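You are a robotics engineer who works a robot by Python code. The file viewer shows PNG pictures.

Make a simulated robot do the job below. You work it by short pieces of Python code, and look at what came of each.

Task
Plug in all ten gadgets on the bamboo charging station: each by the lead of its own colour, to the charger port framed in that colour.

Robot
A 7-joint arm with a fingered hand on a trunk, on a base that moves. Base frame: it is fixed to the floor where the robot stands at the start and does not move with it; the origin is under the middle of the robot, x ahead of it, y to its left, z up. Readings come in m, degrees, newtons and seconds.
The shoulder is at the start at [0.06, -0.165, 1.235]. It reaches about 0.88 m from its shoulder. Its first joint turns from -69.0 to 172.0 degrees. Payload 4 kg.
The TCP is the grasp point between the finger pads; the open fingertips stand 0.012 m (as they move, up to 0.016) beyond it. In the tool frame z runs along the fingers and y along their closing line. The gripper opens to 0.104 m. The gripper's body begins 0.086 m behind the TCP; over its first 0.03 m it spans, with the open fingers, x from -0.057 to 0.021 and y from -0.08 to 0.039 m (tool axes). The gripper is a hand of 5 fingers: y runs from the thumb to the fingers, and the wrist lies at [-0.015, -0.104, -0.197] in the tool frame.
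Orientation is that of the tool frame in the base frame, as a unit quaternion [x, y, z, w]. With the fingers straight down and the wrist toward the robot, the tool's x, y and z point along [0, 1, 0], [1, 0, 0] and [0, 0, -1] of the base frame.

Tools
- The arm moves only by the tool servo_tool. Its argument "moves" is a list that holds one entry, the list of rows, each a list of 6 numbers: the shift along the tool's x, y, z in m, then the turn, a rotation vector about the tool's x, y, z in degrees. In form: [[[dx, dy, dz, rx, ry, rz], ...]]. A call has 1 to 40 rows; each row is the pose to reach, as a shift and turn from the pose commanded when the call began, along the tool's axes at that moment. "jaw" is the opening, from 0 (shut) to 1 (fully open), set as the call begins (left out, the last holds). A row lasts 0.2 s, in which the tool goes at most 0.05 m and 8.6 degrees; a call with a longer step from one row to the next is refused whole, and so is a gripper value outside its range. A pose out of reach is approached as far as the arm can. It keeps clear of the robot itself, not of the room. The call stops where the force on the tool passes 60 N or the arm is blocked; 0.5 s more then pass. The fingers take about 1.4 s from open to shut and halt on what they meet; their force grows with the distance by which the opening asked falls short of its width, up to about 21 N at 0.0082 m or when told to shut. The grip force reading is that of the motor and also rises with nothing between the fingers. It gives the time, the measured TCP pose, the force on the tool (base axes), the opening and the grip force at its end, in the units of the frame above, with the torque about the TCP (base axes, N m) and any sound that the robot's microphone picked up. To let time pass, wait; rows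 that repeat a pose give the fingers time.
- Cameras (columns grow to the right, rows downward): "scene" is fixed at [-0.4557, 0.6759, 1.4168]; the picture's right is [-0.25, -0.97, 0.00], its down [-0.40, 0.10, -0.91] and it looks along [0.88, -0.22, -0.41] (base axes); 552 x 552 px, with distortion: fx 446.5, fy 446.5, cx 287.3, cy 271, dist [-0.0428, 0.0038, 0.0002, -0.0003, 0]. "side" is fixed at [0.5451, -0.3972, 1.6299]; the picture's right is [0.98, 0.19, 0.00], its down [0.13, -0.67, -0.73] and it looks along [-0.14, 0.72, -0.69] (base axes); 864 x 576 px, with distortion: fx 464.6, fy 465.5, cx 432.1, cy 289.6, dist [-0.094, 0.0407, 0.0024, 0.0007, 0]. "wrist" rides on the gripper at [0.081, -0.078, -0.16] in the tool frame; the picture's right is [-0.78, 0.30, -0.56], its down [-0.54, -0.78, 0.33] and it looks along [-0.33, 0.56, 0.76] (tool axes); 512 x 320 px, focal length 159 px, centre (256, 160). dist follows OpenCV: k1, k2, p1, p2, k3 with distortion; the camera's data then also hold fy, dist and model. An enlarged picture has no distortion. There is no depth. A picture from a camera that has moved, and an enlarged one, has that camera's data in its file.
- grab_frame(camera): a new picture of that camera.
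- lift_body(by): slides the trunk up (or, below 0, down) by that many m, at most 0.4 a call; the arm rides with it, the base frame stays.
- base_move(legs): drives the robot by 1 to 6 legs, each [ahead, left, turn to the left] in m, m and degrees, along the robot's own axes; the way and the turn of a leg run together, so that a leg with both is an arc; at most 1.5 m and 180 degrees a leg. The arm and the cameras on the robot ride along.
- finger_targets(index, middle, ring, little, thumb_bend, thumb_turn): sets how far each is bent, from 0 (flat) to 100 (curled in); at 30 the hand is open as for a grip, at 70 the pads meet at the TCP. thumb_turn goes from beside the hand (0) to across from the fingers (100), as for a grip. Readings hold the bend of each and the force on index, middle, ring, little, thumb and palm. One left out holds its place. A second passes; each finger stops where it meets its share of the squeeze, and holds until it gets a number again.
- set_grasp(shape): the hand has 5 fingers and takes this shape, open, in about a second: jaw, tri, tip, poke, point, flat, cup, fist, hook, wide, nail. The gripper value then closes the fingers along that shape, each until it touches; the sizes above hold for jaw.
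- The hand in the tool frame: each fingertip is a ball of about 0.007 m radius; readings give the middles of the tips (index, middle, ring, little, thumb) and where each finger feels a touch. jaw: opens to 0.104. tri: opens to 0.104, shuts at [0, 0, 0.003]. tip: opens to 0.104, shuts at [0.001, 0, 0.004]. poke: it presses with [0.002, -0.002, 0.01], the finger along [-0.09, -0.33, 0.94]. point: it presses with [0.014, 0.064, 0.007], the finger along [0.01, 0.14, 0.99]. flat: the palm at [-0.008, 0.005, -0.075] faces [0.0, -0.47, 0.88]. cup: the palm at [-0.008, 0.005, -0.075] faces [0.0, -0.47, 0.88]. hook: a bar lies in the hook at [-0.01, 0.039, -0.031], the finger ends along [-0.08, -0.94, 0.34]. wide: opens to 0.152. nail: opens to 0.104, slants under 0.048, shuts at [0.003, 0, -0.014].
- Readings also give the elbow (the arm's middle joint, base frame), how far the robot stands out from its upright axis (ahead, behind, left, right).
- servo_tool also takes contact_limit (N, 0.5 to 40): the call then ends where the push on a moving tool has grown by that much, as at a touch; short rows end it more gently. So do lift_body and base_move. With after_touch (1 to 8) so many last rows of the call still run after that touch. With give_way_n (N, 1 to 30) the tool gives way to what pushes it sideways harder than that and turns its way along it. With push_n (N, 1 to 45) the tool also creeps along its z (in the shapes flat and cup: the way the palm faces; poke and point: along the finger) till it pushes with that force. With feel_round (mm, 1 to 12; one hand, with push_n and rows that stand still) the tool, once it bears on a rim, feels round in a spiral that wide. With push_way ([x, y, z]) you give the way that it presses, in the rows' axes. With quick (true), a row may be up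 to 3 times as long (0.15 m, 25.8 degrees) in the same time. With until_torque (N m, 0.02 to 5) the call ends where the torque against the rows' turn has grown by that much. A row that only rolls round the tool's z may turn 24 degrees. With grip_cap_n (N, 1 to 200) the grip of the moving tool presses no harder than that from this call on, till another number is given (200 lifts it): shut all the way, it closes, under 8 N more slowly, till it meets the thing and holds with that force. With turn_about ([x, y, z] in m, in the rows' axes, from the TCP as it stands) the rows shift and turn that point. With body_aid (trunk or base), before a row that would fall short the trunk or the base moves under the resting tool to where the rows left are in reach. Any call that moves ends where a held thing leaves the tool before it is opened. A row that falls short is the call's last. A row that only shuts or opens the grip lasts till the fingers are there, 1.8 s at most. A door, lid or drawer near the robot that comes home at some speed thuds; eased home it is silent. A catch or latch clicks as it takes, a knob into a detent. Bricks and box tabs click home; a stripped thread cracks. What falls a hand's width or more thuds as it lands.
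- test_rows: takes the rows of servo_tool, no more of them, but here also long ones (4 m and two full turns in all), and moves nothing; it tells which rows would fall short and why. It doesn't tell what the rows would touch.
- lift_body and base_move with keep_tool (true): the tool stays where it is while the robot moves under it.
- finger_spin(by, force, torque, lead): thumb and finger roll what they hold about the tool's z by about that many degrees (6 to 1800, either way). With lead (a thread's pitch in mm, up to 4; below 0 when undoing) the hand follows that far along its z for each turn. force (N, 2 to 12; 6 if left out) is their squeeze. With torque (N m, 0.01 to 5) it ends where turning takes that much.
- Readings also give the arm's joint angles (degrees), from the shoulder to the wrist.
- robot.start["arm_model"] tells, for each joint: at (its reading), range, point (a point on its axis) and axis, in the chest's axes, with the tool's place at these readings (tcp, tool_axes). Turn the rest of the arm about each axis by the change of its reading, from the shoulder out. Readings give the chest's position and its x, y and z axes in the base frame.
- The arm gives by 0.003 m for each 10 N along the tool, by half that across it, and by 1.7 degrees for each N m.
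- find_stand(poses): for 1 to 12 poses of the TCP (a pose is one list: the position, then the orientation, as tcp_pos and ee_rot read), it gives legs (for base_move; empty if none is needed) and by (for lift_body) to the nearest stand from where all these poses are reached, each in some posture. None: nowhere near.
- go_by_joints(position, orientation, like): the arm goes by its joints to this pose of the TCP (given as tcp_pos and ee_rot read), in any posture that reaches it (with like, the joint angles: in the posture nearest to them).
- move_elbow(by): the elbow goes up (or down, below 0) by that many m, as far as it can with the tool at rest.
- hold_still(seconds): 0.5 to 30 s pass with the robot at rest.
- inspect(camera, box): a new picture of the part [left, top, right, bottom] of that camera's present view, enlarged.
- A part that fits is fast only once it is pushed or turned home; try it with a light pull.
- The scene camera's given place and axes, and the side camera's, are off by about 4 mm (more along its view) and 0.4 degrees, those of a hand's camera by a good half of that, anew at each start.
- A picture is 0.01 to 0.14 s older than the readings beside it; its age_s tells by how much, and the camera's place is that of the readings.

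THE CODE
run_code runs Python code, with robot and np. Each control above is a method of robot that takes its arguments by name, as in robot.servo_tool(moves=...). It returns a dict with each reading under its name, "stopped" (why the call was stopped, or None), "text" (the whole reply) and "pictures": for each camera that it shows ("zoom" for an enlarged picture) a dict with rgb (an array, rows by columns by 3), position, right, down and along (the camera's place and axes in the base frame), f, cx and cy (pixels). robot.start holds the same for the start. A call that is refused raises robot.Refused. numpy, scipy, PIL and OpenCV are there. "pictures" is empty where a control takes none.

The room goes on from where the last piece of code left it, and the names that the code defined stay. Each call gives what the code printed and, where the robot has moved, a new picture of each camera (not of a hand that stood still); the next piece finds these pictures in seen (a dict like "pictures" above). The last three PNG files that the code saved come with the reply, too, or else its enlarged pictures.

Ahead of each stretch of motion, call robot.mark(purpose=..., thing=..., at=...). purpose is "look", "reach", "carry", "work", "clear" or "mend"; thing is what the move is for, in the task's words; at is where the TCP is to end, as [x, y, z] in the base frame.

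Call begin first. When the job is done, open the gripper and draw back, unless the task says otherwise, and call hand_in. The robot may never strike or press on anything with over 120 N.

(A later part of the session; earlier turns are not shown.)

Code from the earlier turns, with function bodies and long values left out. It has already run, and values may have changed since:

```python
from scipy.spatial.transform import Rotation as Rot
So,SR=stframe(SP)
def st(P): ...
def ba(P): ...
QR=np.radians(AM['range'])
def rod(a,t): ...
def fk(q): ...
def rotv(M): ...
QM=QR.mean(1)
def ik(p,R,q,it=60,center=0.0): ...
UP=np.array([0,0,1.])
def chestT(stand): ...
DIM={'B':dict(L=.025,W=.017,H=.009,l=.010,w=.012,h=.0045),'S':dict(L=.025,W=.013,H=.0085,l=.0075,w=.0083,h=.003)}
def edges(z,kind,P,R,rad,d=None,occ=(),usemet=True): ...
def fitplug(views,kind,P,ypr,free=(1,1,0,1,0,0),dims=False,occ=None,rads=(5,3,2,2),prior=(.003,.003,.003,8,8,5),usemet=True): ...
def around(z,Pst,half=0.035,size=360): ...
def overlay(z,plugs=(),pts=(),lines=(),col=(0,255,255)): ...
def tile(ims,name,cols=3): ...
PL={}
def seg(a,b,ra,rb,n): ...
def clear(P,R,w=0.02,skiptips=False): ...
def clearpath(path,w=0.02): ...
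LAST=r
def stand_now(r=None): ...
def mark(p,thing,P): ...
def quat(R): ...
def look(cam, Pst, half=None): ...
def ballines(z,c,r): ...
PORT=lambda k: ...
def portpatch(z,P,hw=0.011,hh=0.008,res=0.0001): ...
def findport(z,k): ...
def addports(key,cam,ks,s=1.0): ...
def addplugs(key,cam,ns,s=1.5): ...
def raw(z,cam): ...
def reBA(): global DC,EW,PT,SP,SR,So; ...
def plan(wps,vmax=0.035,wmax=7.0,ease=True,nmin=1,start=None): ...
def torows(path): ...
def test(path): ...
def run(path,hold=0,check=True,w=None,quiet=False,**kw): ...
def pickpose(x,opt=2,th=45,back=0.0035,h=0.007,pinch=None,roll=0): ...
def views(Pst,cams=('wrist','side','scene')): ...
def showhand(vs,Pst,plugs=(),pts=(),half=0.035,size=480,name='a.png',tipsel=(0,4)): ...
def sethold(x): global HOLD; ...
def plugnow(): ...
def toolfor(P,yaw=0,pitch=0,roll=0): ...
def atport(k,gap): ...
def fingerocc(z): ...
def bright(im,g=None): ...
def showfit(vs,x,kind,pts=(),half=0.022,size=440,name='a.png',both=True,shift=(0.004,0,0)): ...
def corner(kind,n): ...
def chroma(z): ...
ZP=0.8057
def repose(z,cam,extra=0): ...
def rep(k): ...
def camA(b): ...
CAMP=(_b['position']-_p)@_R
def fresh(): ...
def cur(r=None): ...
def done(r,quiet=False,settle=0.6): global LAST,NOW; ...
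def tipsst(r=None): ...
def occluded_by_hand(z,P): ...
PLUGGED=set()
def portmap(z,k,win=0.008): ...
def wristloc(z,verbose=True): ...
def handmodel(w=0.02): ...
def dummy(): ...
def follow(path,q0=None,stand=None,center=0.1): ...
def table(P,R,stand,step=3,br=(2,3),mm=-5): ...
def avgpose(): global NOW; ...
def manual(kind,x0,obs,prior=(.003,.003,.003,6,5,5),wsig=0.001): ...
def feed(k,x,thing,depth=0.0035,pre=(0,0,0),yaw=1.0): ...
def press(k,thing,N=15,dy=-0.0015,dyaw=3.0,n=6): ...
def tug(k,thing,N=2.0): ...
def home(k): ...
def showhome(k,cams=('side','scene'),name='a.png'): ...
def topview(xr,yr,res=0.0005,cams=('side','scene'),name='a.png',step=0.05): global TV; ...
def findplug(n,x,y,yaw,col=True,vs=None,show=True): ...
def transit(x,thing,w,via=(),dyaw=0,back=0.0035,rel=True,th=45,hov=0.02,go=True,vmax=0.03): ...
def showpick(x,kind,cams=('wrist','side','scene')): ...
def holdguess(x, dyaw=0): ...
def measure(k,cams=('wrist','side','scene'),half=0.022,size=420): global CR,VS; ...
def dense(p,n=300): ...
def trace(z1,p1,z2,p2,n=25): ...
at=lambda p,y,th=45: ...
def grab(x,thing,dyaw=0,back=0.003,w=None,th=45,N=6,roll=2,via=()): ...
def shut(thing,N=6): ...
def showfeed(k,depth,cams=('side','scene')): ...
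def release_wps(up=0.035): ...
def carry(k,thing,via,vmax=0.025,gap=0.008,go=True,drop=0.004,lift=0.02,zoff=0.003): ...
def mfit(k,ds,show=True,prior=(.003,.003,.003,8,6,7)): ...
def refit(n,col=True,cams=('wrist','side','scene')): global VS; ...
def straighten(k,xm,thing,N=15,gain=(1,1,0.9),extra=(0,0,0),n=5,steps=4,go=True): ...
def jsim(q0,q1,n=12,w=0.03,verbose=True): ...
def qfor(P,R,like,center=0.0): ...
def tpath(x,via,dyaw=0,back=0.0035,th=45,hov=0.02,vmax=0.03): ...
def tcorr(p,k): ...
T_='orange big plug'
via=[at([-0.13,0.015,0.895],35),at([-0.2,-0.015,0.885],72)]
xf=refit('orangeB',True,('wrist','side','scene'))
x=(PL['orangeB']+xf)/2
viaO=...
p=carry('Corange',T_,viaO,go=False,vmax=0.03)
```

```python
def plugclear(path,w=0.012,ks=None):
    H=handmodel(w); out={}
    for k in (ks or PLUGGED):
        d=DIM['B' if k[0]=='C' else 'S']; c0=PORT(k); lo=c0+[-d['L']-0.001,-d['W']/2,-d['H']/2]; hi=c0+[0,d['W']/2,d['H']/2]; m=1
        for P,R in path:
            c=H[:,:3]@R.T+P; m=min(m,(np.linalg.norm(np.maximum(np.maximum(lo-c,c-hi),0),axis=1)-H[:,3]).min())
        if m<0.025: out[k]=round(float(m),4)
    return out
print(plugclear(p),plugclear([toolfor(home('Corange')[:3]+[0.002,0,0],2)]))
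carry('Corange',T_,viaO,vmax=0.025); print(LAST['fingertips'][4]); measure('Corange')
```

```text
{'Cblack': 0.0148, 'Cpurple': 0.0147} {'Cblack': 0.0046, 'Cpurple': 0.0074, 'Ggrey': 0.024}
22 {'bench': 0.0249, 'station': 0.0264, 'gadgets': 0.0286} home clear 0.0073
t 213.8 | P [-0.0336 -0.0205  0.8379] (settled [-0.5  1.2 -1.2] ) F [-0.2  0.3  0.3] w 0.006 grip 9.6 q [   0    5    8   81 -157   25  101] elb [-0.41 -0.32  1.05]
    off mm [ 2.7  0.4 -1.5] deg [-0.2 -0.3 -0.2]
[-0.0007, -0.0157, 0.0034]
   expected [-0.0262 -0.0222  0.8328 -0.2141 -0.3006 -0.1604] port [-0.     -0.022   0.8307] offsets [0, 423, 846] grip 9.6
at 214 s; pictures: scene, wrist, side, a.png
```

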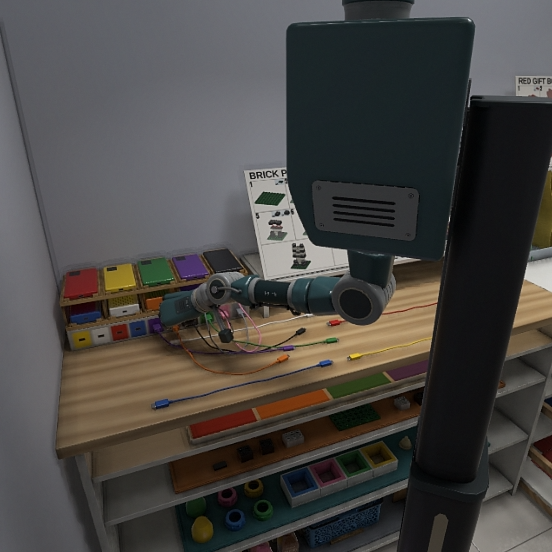

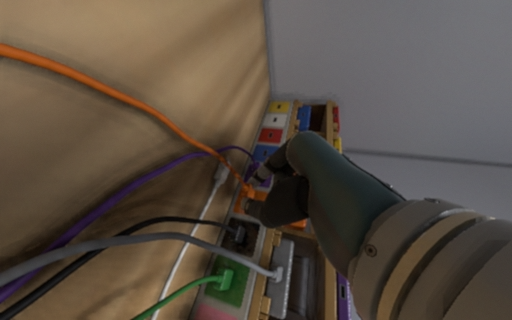

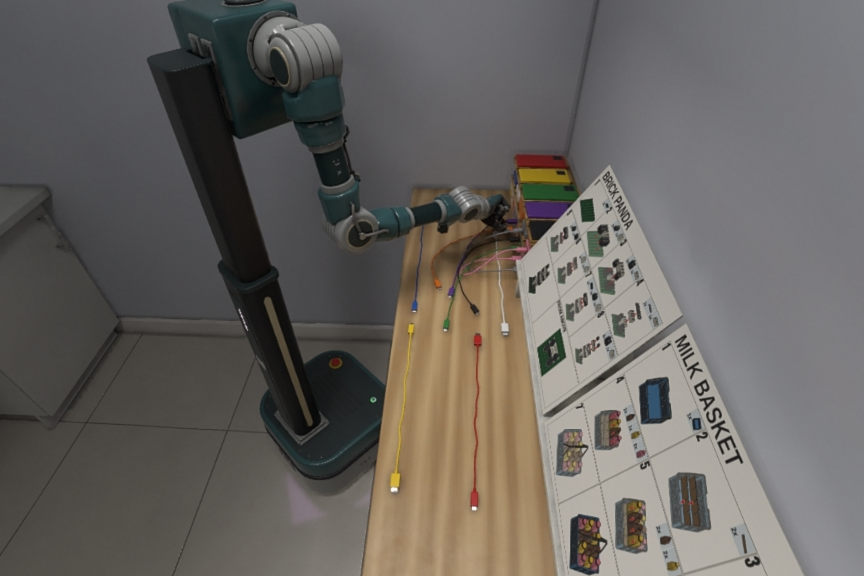

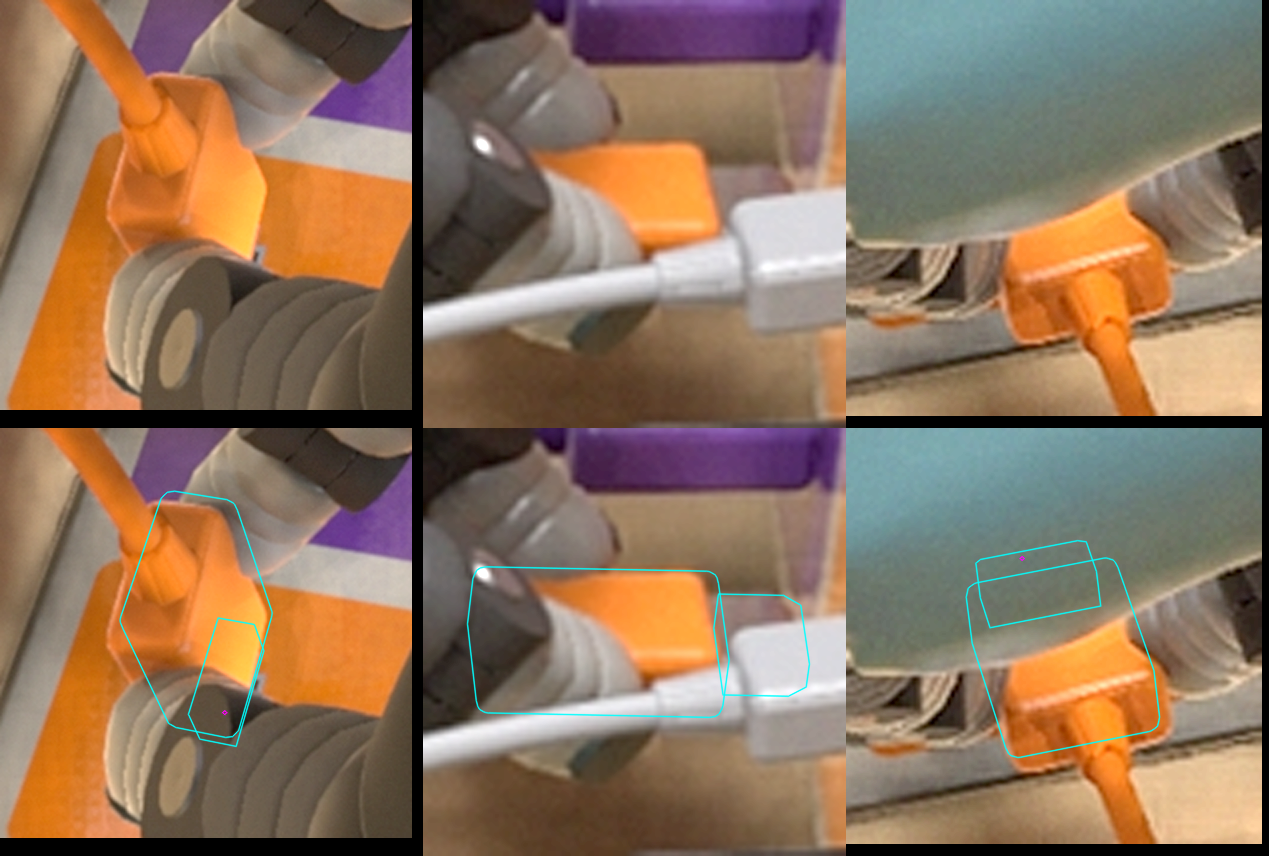

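```python
xm=mfit('Corange',[dict(rtl=(222,79),rtr=(184,228),rbr=(107,212),ftl=(267,185)),dict(ftl=(280,144),ftr=(294,224),mtl=(357,167)),dict(rtl=(159,284),rtr=(317,242),rbr=(326,304),rbl=(171,347))])
```

```text
res [-1.   1.6 -0.5 -1.7  1.6  0.2 -0.1 -0.5 -2.1 -0.6 -0.2 -0.1  1.9  1.   2.9 -0.4 -2.4  1.6 -2.4  0.2  2.  -2. ] wrist shift [-0.  -1.5  0.4]
   fit [-0.0273 -0.0223  0.8324  2.6953 -1.9791 -2.1259] tip vs port [-6.1  0.7  2.5]
at 214 s; pictures: a.png
```

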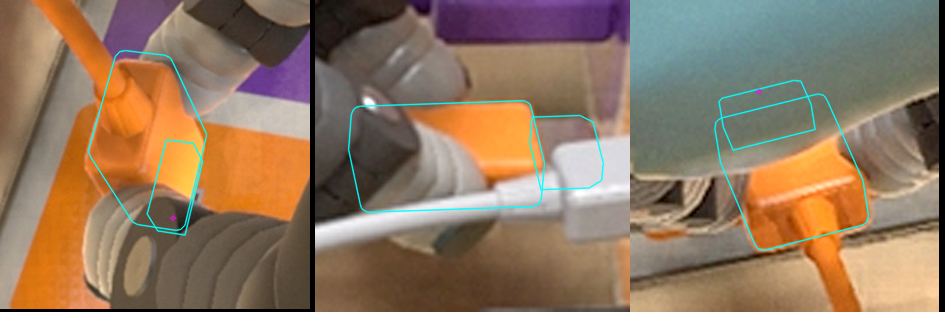

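```python
def press(k,thing,N=15,dy=-0.0015,dyaw=3.0,n=6,dz=0.0):
    P,R=cur(); path=[(P+np.array([0,dy,dz])*s,rod(UP,np.radians(dyaw*s))@R) for s in (0.33,0.66,1)]
    mark('work',thing,P+[0.005,0,0]); run(path,hold=n,quiet=True,push_n=N,push_way=[float(a) for a in np.array([1.,0,0])@R]); avgpose(); print('   press: F',(np.array(LAST['ft_force'])@SR).round(1)); rep(k); return 'snap' in LAST['text']
T_='orange big plug into the orange charger port'
tip,F=feed('Corange',xm,T_,depth=0.0035,yaw=1,pre=(0,-0.0003,0.0003)); showfeed('Corange',0.002)
```

```text
feed: F [-1.5  0.8  0.8]
   tip vs port mm [ 1.7  1.7 -0.1] (home at 8.5) ypr [ 1.1 -0.1  0.2] ff 16.0 15.4 tq [-0.01  0.03  0.  ]
at 216 s; pictures: scene, wrist, side, a.png
```

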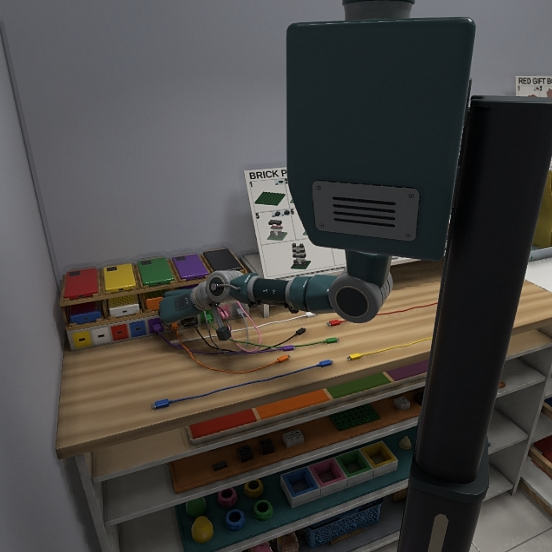

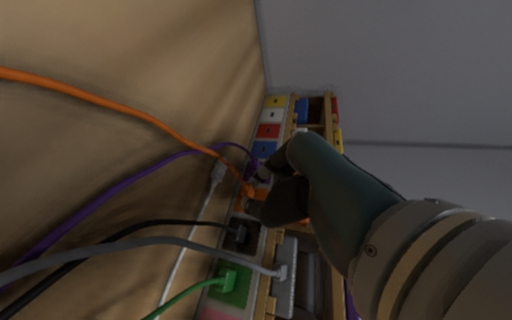

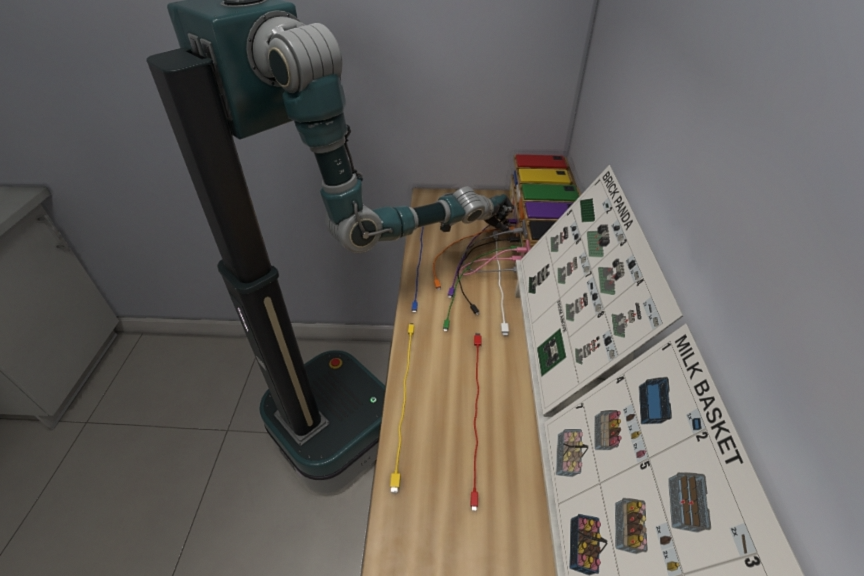

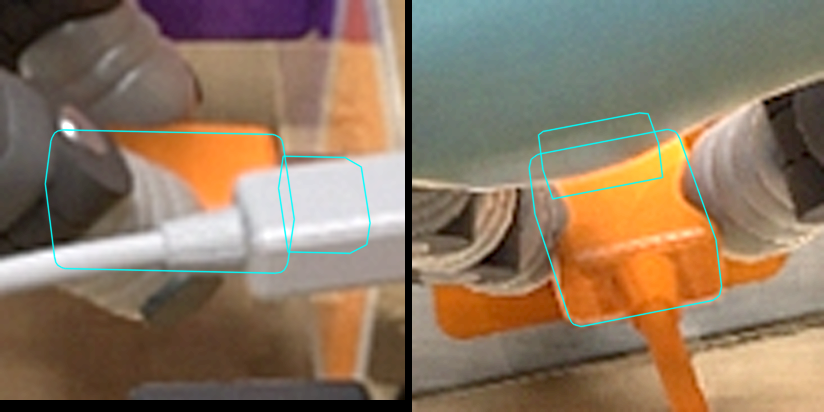

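```python
if press('Corange',T_,N=17,dy=-0.0012,dyaw=1.0,n=7,dz=0.0002): tug('Corange',T_); PLUGGED.add('Corange')
showhome('Corange'); print(PLUGGED)
```

```text
mean force: [-12.9, -0.94, 1.53] / heard: snap
   press: F [-16.    0.6   0.6]
   tip vs port mm [10.6  2.3 -0.2] (home at 8.5) ypr [2.4 0.2 0. ] ff 24.9 24.3 tq [0.03 0.03 0.  ]
    mean force: [-2.17, 1.51, -1.54]
   tug: F [ 5.2  2.4 -2.7]
   tip vs port mm [ 7.5  0.9 -0.2] (home at 8.5) ypr [ 2.2 -0.4  0.1] ff 21.8 19.7 tq [ 0.04 -0.02  0.  ]
{'Gpink', 'Cblack', 'Cgrey', 'Cpurple', 'Corange', 'Cgreen', 'Cpink', 'Ggrey'}
at 219 s; pictures: scene, wrist, side, a.png
```

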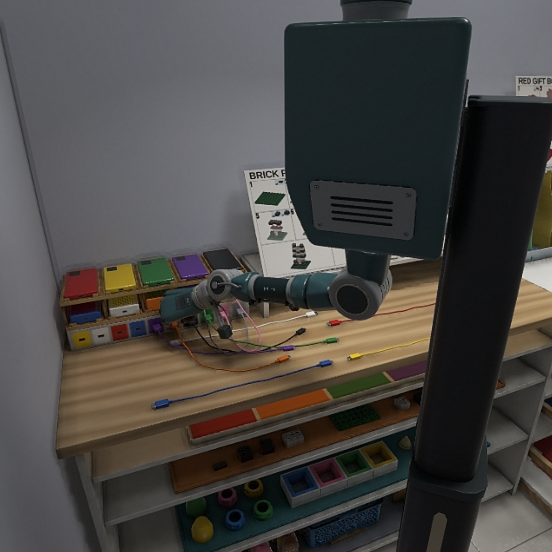

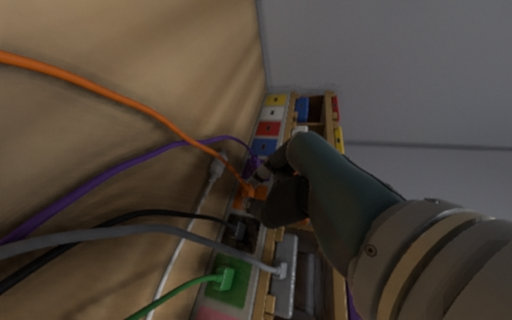

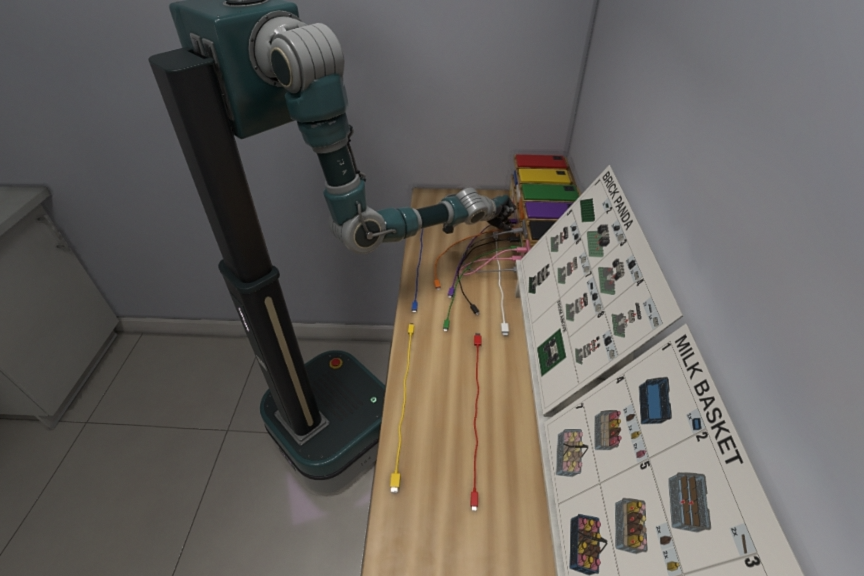

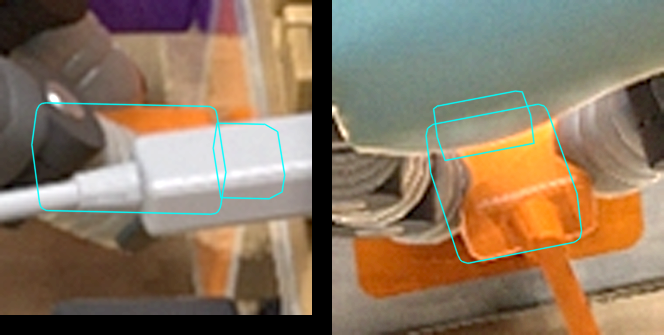

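```python
topview((-0.33,0.02),(-0.47,0.2),0.0007,('side','scene'))
def sols(P,R,stand=None,n=60,seed=0):
    c,Rc=chestT(stand or stand_now()); rg=np.random.default_rng(seed); out=[]
    for i in range(n):
        q,ok=ik((P-c)@Rc,Rc.T@R,rg.uniform(QR[:,0],QR[:,1])*0.7+0.3*QM,it=60)
        if ok:
            e=Rc@fk(q)[2][3]+c; out.append((np.degrees(np.minimum(q-QR[:,0],QR[:,1]-q).min()).round(),np.degrees(q).round(),e.round(2)))
    return sorted(out,key=lambda o:-o[0])
for p_,y_ in [((-0.225,-0.23),-80),((-0.19,-0.265),-100),((-0.272,-0.15),-110),((-0.27,-0.06),-100),((-0.27,-0.0),-100)]:
    P,R=pickpose(np.array([*p_,ZP,y_,0,0])); s=sols(P,R); print(p_,y_,len(s))
    for o in s[:3]: print('    ',o)
```

```text
(-0.225, -0.23) -80 33
     (np.float64(26.0), array([-17.,   6., -18.,  94., -54., -89.,  47.]), array([-0.48, -0.39,  1.06]))
     (np.float64(24.0), array([-18.,   1., -12.,  94., -59., -84.,  44.]), array([-0.51, -0.38,  1.06]))
     (np.float64(22.0), array([-15.,  11., -23.,  94., -49., -93.,  51.]), array([-0.45, -0.4 ,  1.06]))
(-0.19, -0.265) -100 31
     (np.float64(21.0), array([-10.,  -2.,   1.,  87., -56., -90.,  47.]), array([-0.48, -0.34,  1.05]))
     (np.float64(21.0), array([-10.,   2.,  -4.,  87., -52., -94.,  49.]), array([-0.47, -0.35,  1.05]))
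     (np.float64(19.0), array([-10.,  -4.,   3.,  87., -58., -88.,  45.]), array([-0.49, -0.33,  1.05]))
(-0.272, -0.15) -110 26
     (np.float64(15.0), array([  61.,   13., -132.,   74.,   76.,  -94.,  130.]), array([-0.21, -0.15,  1.21]))
     (np.float64(15.0), array([  56.,   17., -123.,   74.,   68., -100.,  128.]), array([-0.21, -0.17,  1.19]))
     (np.float64(10.0), array([   0.,  -13.,   -6.,   74.,  -61., -105.,   60.]), array([-0.49, -0.24,  1.06]))
(-0.27, -0.06) -100 27
     (np.float64(15.0), array([  57.,    3., -124.,   58.,   67., -100.,  116.]), array([-0.26, -0.11,  1.19]))
     (np.float64(11.0), array([  53.,    5., -116.,   58., -121.,  104.,  -66.]), array([-0.26, -0.13,  1.18]))
     (np.float64(9.0), array([  12.,  -13.,  -19.,   58.,  -54., -106.,   65.]), array([-0.45, -0.19,  1.07]))
(-0.27, -0.0) -100 20
     (np.float64(15.0), array([  53.,   -7., -121.,   37., -115.,  100.,  -76.]), array([-0.31, -0.08,  1.18]))
     (np.float64(15.0), array([  54.,   -8., -124.,   37.,   68.,  -99.,  104.]), array([-0.31, -0.08,  1.18]))
     (np.float64(10.0), array([  48.,   -5., -103.,   37.,   45., -105.,  100.]), array([-0.32, -0.1 ,  1.16]))
at 219 s; pictures: a.png
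```

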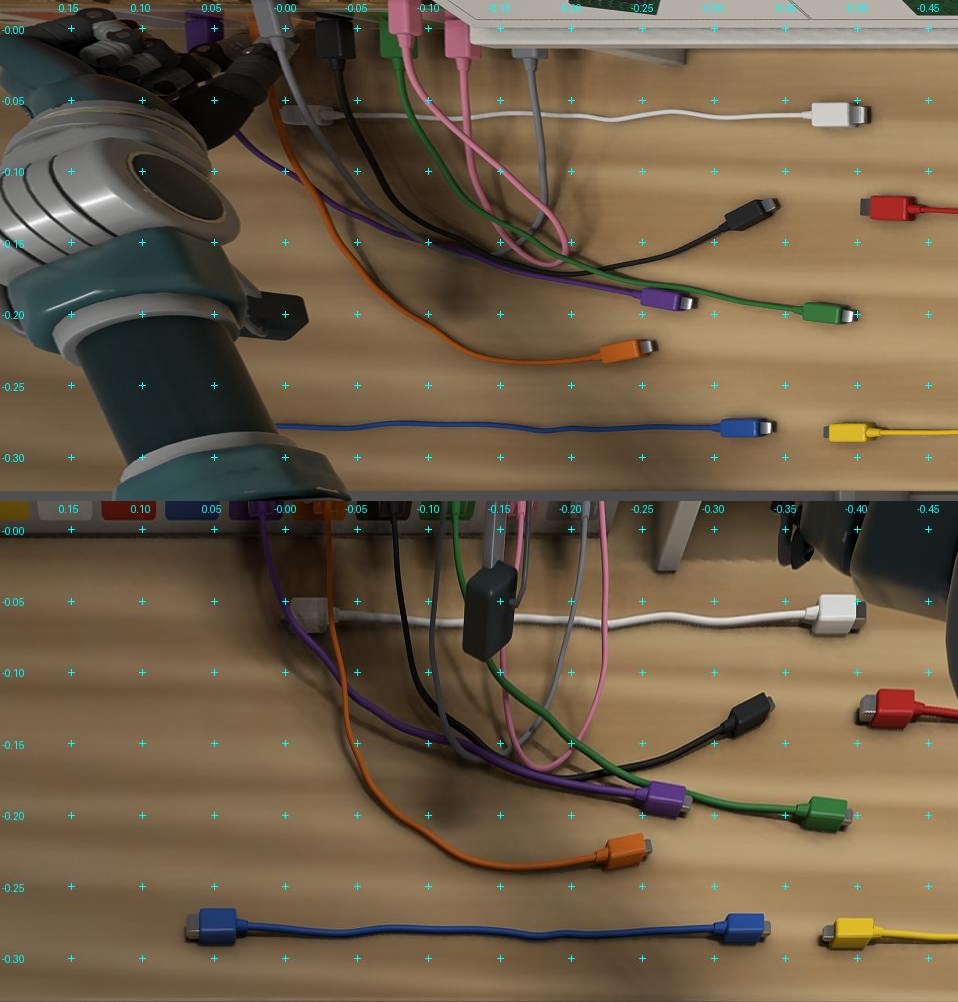

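```python
findplug('orangeS',-0.2245,-0.234,-80)
import time
t0=time.time(); good=[]
for th in (60,70,80):
  for yw in (0,10,20):
    for z1 in (0.885,0.91):
        via=[at([-0.085,-0.03,z1],yw,th),at([-0.13,-0.08,z1+0.02],-25,th*0.75+45*0.25),at([-0.19,-0.17,0.895],-60,50)]
        p=tpath(PL['orangeS'],via); t=test(p); print(th,yw,z1,len(p),t[:130].replace('\n',' '))
print(time.time()-t0)
```

```text
orangeS [ -0.2256  -0.2364   0.8057 -78.4371   0.       0.    ] [37, 48] 0.3
60 0 0.885 21 would fall short: row 8, 9, 10, 11, 12, 13, 14, 15, 16, 17, 18, 19, 20, 21 (row 8: the arm would meet the robot's body; short by 0
60 0 0.91 21 would fall short: row 8, 9, 10, 11, 12, 13, 14, 15, 16, 17, 18, 19, 20, 21 (row 8: the arm would meet the robot's body; short by 0
60 10 0.885 23 would fall short: row 10, 11, 12, 13, 14, 15, 16, 17, 18, 19, 20, 21, 22, 23 (row 10: the arm would meet the robot's body; short b
60 10 0.91 23 would fall short: row 10, 11, 12, 13, 14, 15, 16, 17, 18, 19, 20, 21, 22, 23 (row 10: the arm would meet the robot's body; short b
60 20 0.885 25 would fall short: row 12, 13, 14, 15, 16, 17, 18, 19, 20, 21, 22, 23, 24, 25 (row 12: the arm would meet the robot's body; short b
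60 20 0.91 25 would fall short: row 12, 13, 14, 15, 16, 17, 18, 19, 20, 21, 22, 23, 24, 25 (row 12: the arm would meet the robot's body; short b
70 0 0.885 23 would fall short: row 10, 11, 12, 13, 14, 15, 16, 17, 18, 19, 20, 21, 22, 23 (row 10: the arm would meet the robot's body; short b
70 0 0.91 23 would fall short: row 9, 10, 11, 12, 13, 14, 15, 16, 17, 18, 19, 20, 21, 22, 23 (row 9: the arm would meet the robot's body; short
70 10 0.885 24 would fall short: row 11, 12, 13, 14, 15, 16, 17, 18, 19, 20, 21, 22, 23, 24 (row 11: the arm would meet the robot's body; short b
70 10 0.91 24 would fall short: row 11, 12, 13, 14, 15, 16, 17, 18, 19, 20, 21, 22, 23, 24 (row 11: the arm would meet the robot's body; short b
70 20 0.885 26 would fall short: row 13, 14, 15, 16, 17, 18, 19, 20, 21, 22, 23, 24, 25, 26 (row 13: the arm would meet the robot's body; short b
70 20 0.91 26 would fall short: row 13, 14, 15, 16, 17, 18, 19, 20, 21, 22, 23, 24, 25, 26 (row 13: the arm would meet the robot's body; short b
80 0 0.885 25 would fall short: row 12 (row 12: the arm would meet the robot's body; short by 0.017 m and 6.0 degrees; another posture of the ar
80 0 0.91 25 would fall short: row 11 (row 11: the arm would meet the robot's body; short by 0.004 m and 2.0 degrees; another posture of the ar
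80 10 0.885 26 would fall short: row 13 (row 13: the arm would meet the robot's body; short by 0.013 m and 6.0 degrees; another posture of the ar
80 10 0.91 26 would fall short: row 12 (row 12: the arm would meet the robot's body; short by 0.004 m and 3.0 degrees; another posture of the ar
80 20 0.885 28 would fall short: row 15 (row 15: the arm would meet the robot's body; short by 0.011 m and 7.0 degrees; another posture of the ar
80 20 0.91 28 would fall short: row 14, 15, 16, 17, 18, 19, 20, 21, 22, 23, 24, 25, 26, 27, 28 (row 14: the arm would meet the robot's body; sho
11.122555017471313
at 219 s; pictures: scene, wrist, side, b.png
```

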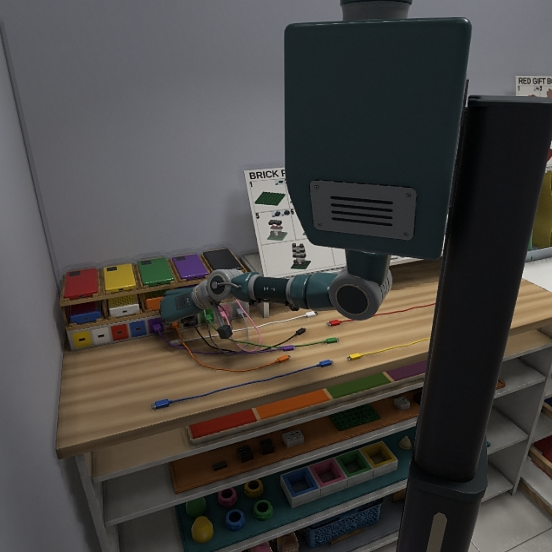

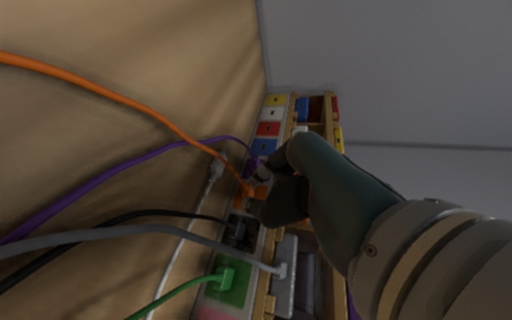

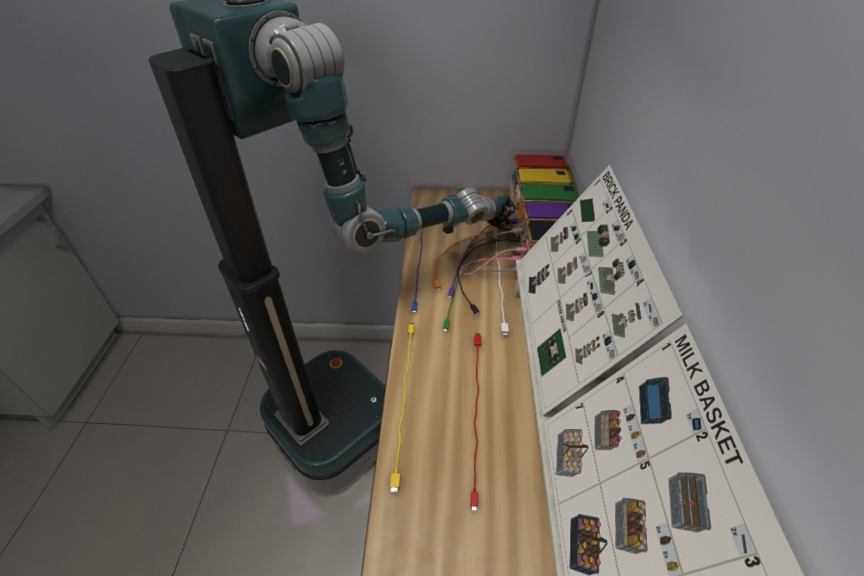

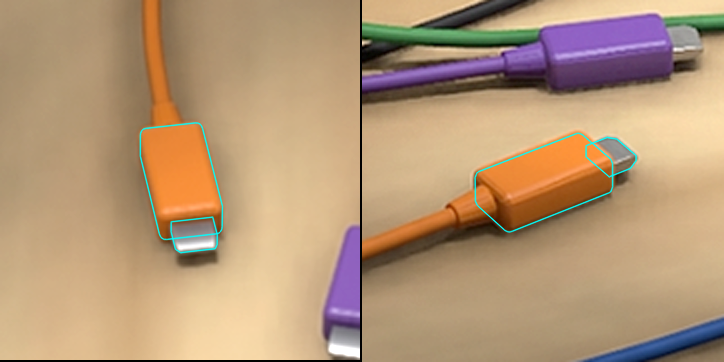

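```python
from scipy.optimize import minimize
c0,Rc0=chestT(stand_now())
def fkst(q):
    t,M,ps,ax=fk(q); return Rc0@t+c0,Rc0@M,Rc0@ps[3]+c0
def optflip(qa,Ph,Rh,q0,zmin=0.905,ez=1.16,j6=-22):
    def cost(qb):
        o=[fkst(qa+(qb-qa)*s) for s in np.linspace(0,1,9)]; Ps=np.array([a[0] for a in o])
        L=np.linalg.norm(np.diff(Ps,axis=0),axis=1).sum()+0.15*sum(np.linalg.norm(rotv(a[1]@b[1].T)) for a,b in zip(o,o[1:]))
        L+=0.9*(np.linalg.norm(Ps[-1]-Ph)+0.15*np.linalg.norm(rotv(o[-1][1]@Rh.T)))
        cam=np.array([a[0]+a[1]@CAMP for a in o])
        pen=20*np.maximum(zmin-Ps[3:,2],0).sum()+20*np.maximum(0.93-cam[:,2],0).sum()+20*np.maximum(Ps[:,0]+0.06,0).sum()+10*max(ez-o[-1][2][2],0)+2*max(qb[5]-np.radians(j6),0)+10*max(-0.5-o[-1][2][1],0)
        return L+pen
    r=minimize(cost,np.radians(q0),method='Powell',options=dict(maxiter=30,xtol=1e-2,ftol=1e-3)); return r.x,r.fun
Ph,Rh=pickpose(PL['orangeS'],h=0.06)
P,R=cur()
for th,yw in ((45,0),(55,5),(62,8)):
    Pa,Ra=at([-0.075,-0.022,0.895],yw,th); qa,ok=qfor(Pa,Ra,LAST['joint angles'])
    for q0 in ([20,55,-70,95,-45,-30,60],[-30,50,0,105,-20,-25,10]):
        qb,f=optflip(qa,Ph,Rh,q0); o=[fkst(qa+(qb-qa)*s) for s in np.linspace(0,1,5)]
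        print(th,yw,round(f,3),np.degrees(qa).round(),np.degrees(qb).round(),'elb',o[-1][2].round(2)); print('     ',[a[0].round(2).tolist() for a in o], 'z-axis',o[2][1][:,2].round(2),o[-1][1][:,2].round(2))
print('direct',np.linalg.norm(Pa-Ph)+0.15*np.linalg.norm(rotv(Ra@Rh.T)))
```

```text
45 0 1.065 [  -3.  -10.   18.   99. -164.   41.   92.] [  20.   66.  -66.   94. -100.  -22.  126.] elb [-0.19 -0.48  1.24]
      [[-0.08, -0.02, 0.9], [-0.07, 0.09, 1.0], [-0.11, 0.13, 1.03], [-0.12, 0.08, 0.98], [-0.06, -0.05, 0.94]] z-axis [ 0.65  0.6  -0.47] [ 0.51  0.47 -0.71]
45 0 0.581 [  -3.  -10.   18.   99. -164.   41.   92.] [ -35.  -50.   19.  112. -133.  -22.   66.] elb [-0.71 -0.22  1.19]
      [[-0.08, -0.02, 0.9], [-0.13, -0.01, 0.9], [-0.16, -0.05, 0.91], [-0.2, -0.11, 0.91], [-0.27, -0.2, 0.91]] z-axis [ 0.76 -0.06 -0.65] [ 0.5  -0.55 -0.67]
55 5 0.874 [  -9.    1.    6.   98. -164.   27.   97.] [  -2.   58.  -39.   95. -114.  -22.  123.] elb [-0.24 -0.5   1.2 ]
      [[-0.08, -0.02, 0.9], [-0.07, 0.02, 0.94], [-0.08, 0.03, 0.96], [-0.08, 0.0, 0.95], [-0.06, -0.05, 0.95]] z-axis [ 0.76  0.44 -0.48] [ 0.63  0.51 -0.58]
55 5 0.878 [  -9.    1.    6.   98. -164.   27.   97.] [-45. -28.  11. 135. -25. -22. -24.] elb [-0.7  -0.35  1.16]
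      [[-0.08, -0.02, 0.9], [-0.13, -0.01, 0.96], [-0.14, -0.07, 1.0], [-0.17, -0.15, 1.0], [-0.22, -0.21, 0.98]] z-axis [ 0.9   0.08 -0.42] [ 0.59 -0.25 -0.77]
62 8 1.574 [ -11.    5.    3.   95. -162.   17.   94.] [ 21.  65. -62. 103. -38. -22.  67.] elb [-0.18 -0.47  1.24]
      [[-0.08, -0.02, 0.9], [-0.1, 0.08, 0.99], [-0.12, 0.1, 1.03], [-0.11, 0.07, 1.01], [-0.06, -0.04, 0.95]] z-axis [ 0.67  0.63 -0.4 ] [ 0.55  0.3  -0.78]
62 8 1.525 [ -11.    5.    3.   95. -162.   17.   94.] [-37. -39.  20. 151.  -1. -35. -38.] elb [-0.7  -0.28  1.16]
      [[-0.08, -0.02, 0.9], [-0.1, -0.02, 1.01], [-0.1, -0.12, 1.07], [-0.14, -0.2, 1.07], [-0.2, -0.22, 1.08]] z-axis [ 0.91 -0.11 -0.4 ] [ 0.56 -0.12 -0.82]
direct 0.48791176468719577
at 219 s; pictures: none, as the robot has not moved
```

```python
res=[]
for th,yw in ((50,5),(55,5),(58,8),(55,12)):
    Pa,Ra=at([-0.08,-0.022,0.89],yw,th); qa,ok=qfor(Pa,Ra,LAST['joint angles'])
    for pb,yb,tb in [([-0.11,-0.08,0.93],0,50),([-0.13,-0.1,0.93],-10,50),([-0.15,-0.13,0.92],-20,45),([-0.17,-0.16,0.91],-35,45),([-0.12,-0.09,0.93],8,50)]:
        Pb,Rb=at(pb,yb,tb)
        for m,q,e in sols(Pb,Rb,n=40):
            if q[5]>-15 or m<12 or e[2]<1.13 or e[0]<-0.4 or e[1]>-0.3: continue
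            qb=np.radians(q); o=[fkst(qa+(qb-qa)*s) for s in np.linspace(0,1,9)]; Ps=np.array([a[0] for a in o])
            L=np.linalg.norm(np.diff(Ps,axis=0),axis=1).sum()+0.15*sum(np.linalg.norm(rotv(a[1]@b[1].T)) for a,b in zip(o,o[1:]))+np.linalg.norm(Ps[-1]-Ph)+0.15*np.linalg.norm(rotv(o[-1][1]@Rh.T))
            res.append((round(L,3),th,yw,pb,yb,tb,np.degrees(qa).round(),q,e,Ps[4].round(2),round(Ps[:,0].max(),3)))
res.sort(key=lambda r:r[0])
for r in res[:12]: print(r)
```

```text
(np.float64(0.818), 58, 8, [-0.12, -0.09, 0.93], 8, 50, array([ -11.,    5.,    3.,   96., -161.,   22.,   95.]), array([-19.,  42., -18., 115., -12., -31., -11.]), array([-0.33, -0.51,  1.14]), array([-0.08, -0.01,  1.01]), np.float64(-0.077))
(np.float64(0.82), 55, 12, [-0.12, -0.09, 0.93], 8, 50, array([ -10.,   10.,    1.,   97., -153.,   25.,   94.]), array([-19.,  42., -18., 115., -12., -31., -11.]), array([-0.33, -0.51,  1.14]), array([-0.08, -0.01,  1.01]), np.float64(-0.081))
(np.float64(0.852), 55, 5, [-0.12, -0.09, 0.93], 8, 50, array([ -10.,    1.,    6.,   97., -164.,   26.,   97.]), array([-19.,  42., -18., 115., -12., -31., -11.]), array([-0.33, -0.51,  1.14]), array([-0.08, -0.01,  1.02]), np.float64(-0.077))
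(np.float64(0.886), 50, 5, [-0.12, -0.09, 0.93], 8, 50, array([  -8.,    2.,    7.,   98., -162.,   32.,   99.]), array([-19.,  42., -18., 115., -12., -31., -11.]), array([-0.33, -0.51,  1.14]), array([-0.08,  0.  ,  1.03]), np.float64(-0.081))
(np.float64(1.02), 55, 12, [-0.17, -0.16, 0.91], -35, 45, array([ -10.,   10.,    1.,   97., -153.,   25.,   94.]), array([  4.,  49., -59., 118., -28., -87.,  46.]), array([-0.25, -0.46,  1.16]), array([-0.12,  0.06,  1.07]), np.float64(-0.083))
(np.float64(1.043), 58, 8, [-0.17, -0.16, 0.91], -35, 45, array([ -11.,    5.,    3.,   96., -161.,   22.,   95.]), array([  4.,  49., -59., 118., -28., -87.,  46.]), array([-0.25, -0.46,  1.16]), array([-0.12,  0.06,  1.09]), np.float64(-0.083))
(np.float64(1.053), 55, 12, [-0.15, -0.13, 0.92], -20, 45, array([ -10.,   10.,    1.,   97., -153.,   25.,   94.]), array([  9.,  56., -64., 119., -26., -74.,  42.]), array([-0.22, -0.47,  1.19]), array([-0.14,  0.08,  1.08]), np.float64(-0.083))
(np.float64(1.067), 55, 12, [-0.12, -0.09, 0.93], 8, 50, array([ -10.,   10.,    1.,   97., -153.,   25.,   94.]), array([ 17.,  65., -70., 115., -33., -45.,  38.]), array([-0.19, -0.48,  1.24]), array([-0.16,  0.1 ,  1.05]), np.float64(-0.083))
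(np.float64(1.083), 58, 8, [-0.15, -0.13, 0.92], -20, 45, array([ -11.,    5.,    3.,   96., -161.,   22.,   95.]), array([  9.,  56., -64., 119., -26., -74.,  42.]), array([-0.22, -0.47,  1.19]), array([-0.13,  0.08,  1.09]), np.float64(-0.083))
(np.float64(1.083), 55, 12, [-0.13, -0.1, 0.93], -10, 50, array([ -10.,   10.,    1.,   97., -153.,   25.,   94.]), array([ 14.,  57., -66., 117., -29., -66.,  37.]), array([-0.21, -0.46,  1.2 ]), array([-0.14,  0.09,  1.08]), np.float64(-0.083))
(np.float64(1.09), 55, 5, [-0.17, -0.16, 0.91], -35, 45, array([ -10.,    1.,    6.,   97., -164.,   26.,   97.]), array([  4.,  49., -59., 118., -28., -87.,  46.]), array([-0.25, -0.46,  1.16]), array([-0.12,  0.07,  1.1 ]), np.float64(-0.083))
(np.float64(1.095), 55, 12, [-0.11, -0.08, 0.93], 0, 50, array([ -10.,   10.,    1.,   97., -153.,   25.,   94.]), array([ 19.,  61., -69., 114., -28., -53.,  36.]), array([-0.19, -0.46,  1.22]), array([-0.14,  0.1 ,  1.07]), np.float64(-0.083))
at 219 s; pictures: none, as the robot has not moved
```

```python
def quat(R): return [float(a) for a in Rot.from_matrix(SR@R).as_quat()]
def byjoints(P,R,like):
    return done(robot.go_by_joints(position=[float(a) for a in ba(P)],orientation=quat(R),like=[float(a) for a in like]))
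P,R=cur(); print(np.round(quat(R),3),LAST['ee_rot'])
Pa,Ra=at([-0.08,-0.022,0.89],12,55)
path=[cur()]*2+plan([release_wps()[0],(Pa,Ra)],vmax=0.025,wmax=6); print(clearpath(path[3:],0.028),plugclear(path[3:],0.028))
mark('clear','orange big plug',Pa); run(path,w=0.028)
Pb,Rb=at([-0.12,-0.09,0.93],8,50)
mark('reach','orange small plug',Pb); r=byjoints(Pb,Rb,[-19,42,-18,115,-12,-31,-11]); avgpose()
p=transit(PL['orangeS'],'orange small plug',0.024,via=[at([-0.185,-0.17,0.90],-45,47)],rel=False,go=False)
```

```text
[-0.048  0.925  0.059  0.371] [-0.049, 0.925, 0.059, 0.371]
{'bench': np.float64(0.0458), 'wall': np.float64(0.2244), 'riser': np.float64(0.1432), 'leg': np.float64(0.1585), 'station': np.float64(0.0312), 'shelf': np.float64(0.0312), 'gadgets': np.float64(0.0339), 'board': np.float64(0.1551)} {'Cblack': 0.0207, 'Cpurple': 0.0206, 'Corange': 0.0183}
t 223.4 | P [-0.0851 -0.0214  0.8944] (settled [ 1.  -1.3 -0.4] ) F [-0.6  0.9 -0.5] w 0.0309 grip 0.0 q [ -10   10    1   98 -154   26   95] elb [-0.43 -0.38  1.06]
    off mm [-2.3  0.2  2.2] deg [-0.   0.6 -0.1]
t 227.3 | P [-0.122  -0.0884  0.9348] (settled [-0.2  1.3  2.4] ) F [ 0.5  0.5 -0.3] w 0.0309 grip 0.1 q [-19  42 -18 115 -12 -31 -12] elb [-0.34 -0.51  1.14]
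15 {'bench': 0.0118, 'wall': 0.2817, 'riser': 0.1556, 'leg': 0.1685, 'station': 0.1432, 'shelf': 0.1346, 'gadgets': 0.1375, 'board': 0.1688}
every row is in reach
(array([-23.,  27., -13., 118., -26., -43.,  -8.]), True, array([-0.41, -0.49,  1.1 ]))
(array([-26.,  10., -11., 117., -44., -53.,   1.]), True, array([-0.49, -0.45,  1.08]))
(array([-25.,   0., -10., 113., -57., -64.,  14.]), True, array([-0.54, -0.41,  1.07]))
(array([-23.,  -4.,  -9., 106., -64., -77.,  29.]), True, array([-0.55, -0.38,  1.07]))
(array([-20.,  -2.,  -8.,  97., -62., -80.,  40.]), True, array([-0.53, -0.37,  1.06]))
at 227 s; pictures: scene, wrist, side
```

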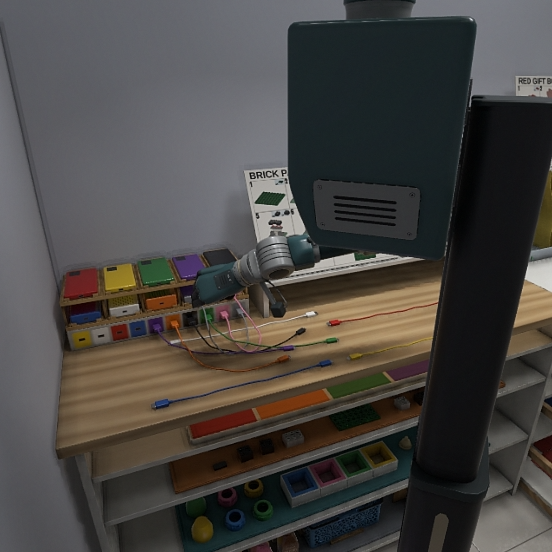

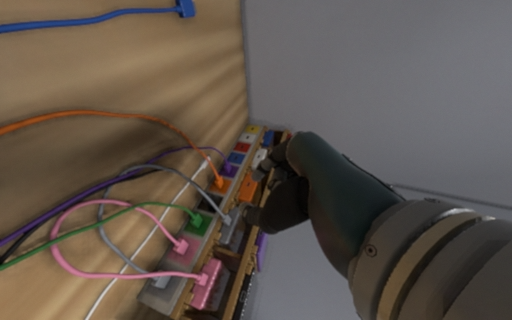

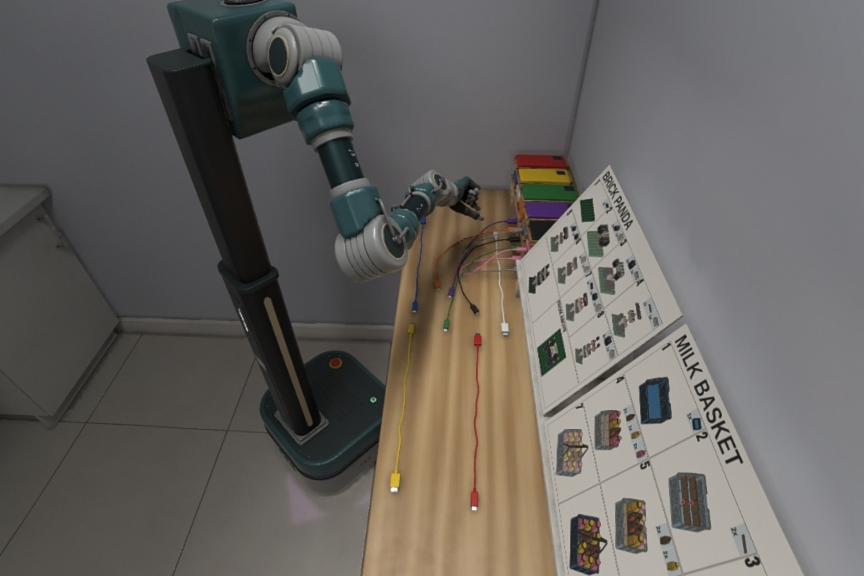

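```python
T_='orange small plug'
transit(PL['orangeS'],T_,0.024,via=[at([-0.185,-0.17,0.90],-45,47)],rel=False)
xf=refit('orangeS',True,('wrist','side','scene'))
```

```text
15 {'bench': 0.0118, 'wall': 0.2817, 'riser': 0.1556, 'leg': 0.1685, 'station': 0.1432, 'shelf': 0.1346, 'gadgets': 0.1375, 'board': 0.1688}
t 230.7 | P [-0.2252 -0.2286  0.8232] (settled [ 1.3 -0.9 -0.2] ) F [ 0.  -0.5  0. ] w 0.0252 grip 0.0 q [-16  13 -23  97 -49 -94  49] elb [-0.46 -0.41  1.06]
    off mm [ 1.4 -1.9 -0.9] deg [ 0.3  0.  -0.2]
orangeS [ -0.2256  -0.2364   0.8057 -78.4371   0.       0.    ] -> [ -0.2271  -0.2364   0.8057 -78.8677   0.       0.    ] [68, 11, 12] 0.35
at 231 s; pictures: scene, wrist, side, a.png
```

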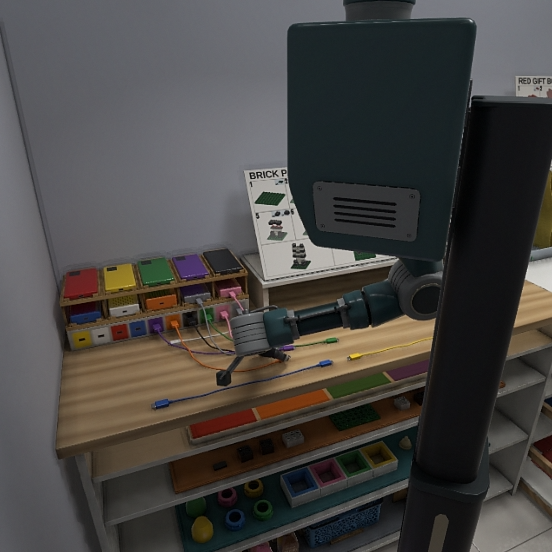

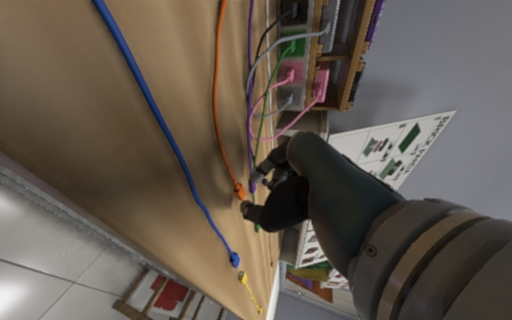

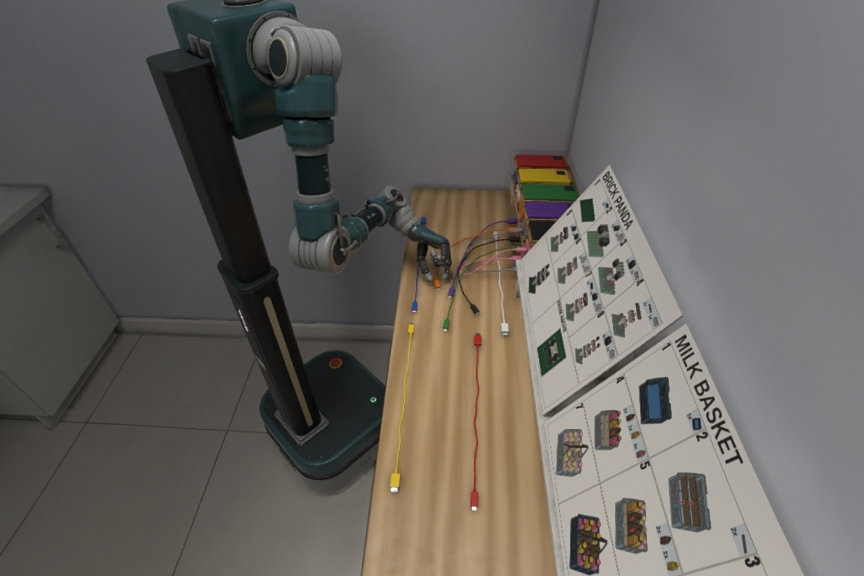

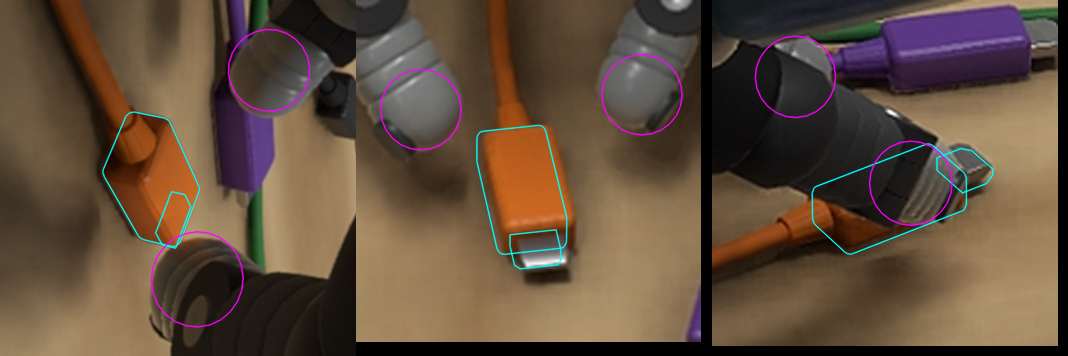

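```python
x=(PL['orangeS']+xf)/2
grab(x,T_); shut(T_); print(holdguess(x), LAST['fingertips'][4])
viaO=[([-0.205,-0.2,0.865],-62),([-0.15,-0.11,0.912],-32),([-0.088,-0.025,0.91],-6)]
p=carry('Gorange',T_,viaO,go=False); print(plugclear(p))
showfit([look(c,x[:3]) for c in ('side',)],plugnow(),'S',[],both=True,size=300)
```

```text
near: [-1.5 -0.1  1.2] F [ 0.4 -0.6  0.2]
    mean force: [-0.61, 0.88, 4.12]
down: [-1.8  1.6 -0.4] F [-1.8  1.8  7. ] tips z [0.8078 0.8091] ff [1.8, 0.0, 0.1, 0.0, 4.9, 0.0]
    mean force: [0.96, 1.05, 6.89]
shut: grip 20.8 ff [25.7, 0.0, 0.0, 0.0, 18.7, 0.0] tips z [0.809  0.8118] apart 0.0211 F [2.1 1.2 7.7]
[ -0.2217  -0.2355   0.8057 -78.6318   0.       0.    ] [-0.0027, -0.0085, 0.0026]
17 {'station': 0.0279, 'shelf': 0.0215, 'gadgets': 0.0225} home clear 0.0051
every row is in reach
(array([-18.,  14., -24., 102., -51., -93.,  47.]), True, array([-0.46, -0.43,  1.07]))
(array([-17.,  20., -29., 111., -49., -86.,  35.]), True, array([-0.42, -0.45,  1.08]))
(array([-12.,  28., -31., 115., -40., -76.,  24.]), True, array([-0.37, -0.45,  1.09]))
(array([ -4.,  35., -33., 111., -28., -60.,  15.]), True, array([-0.32, -0.44,  1.1 ]))
(array([  7.,  40., -37., 100., -14., -42.,   7.]), True, array([-0.27, -0.42,  1.12]))
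(array([ 13.,  41., -40.,  90.,  -8., -32.,   4.]), True, array([-0.24, -0.41,  1.13]))
{}
at 235 s; pictures: scene, wrist, side, a.png
```

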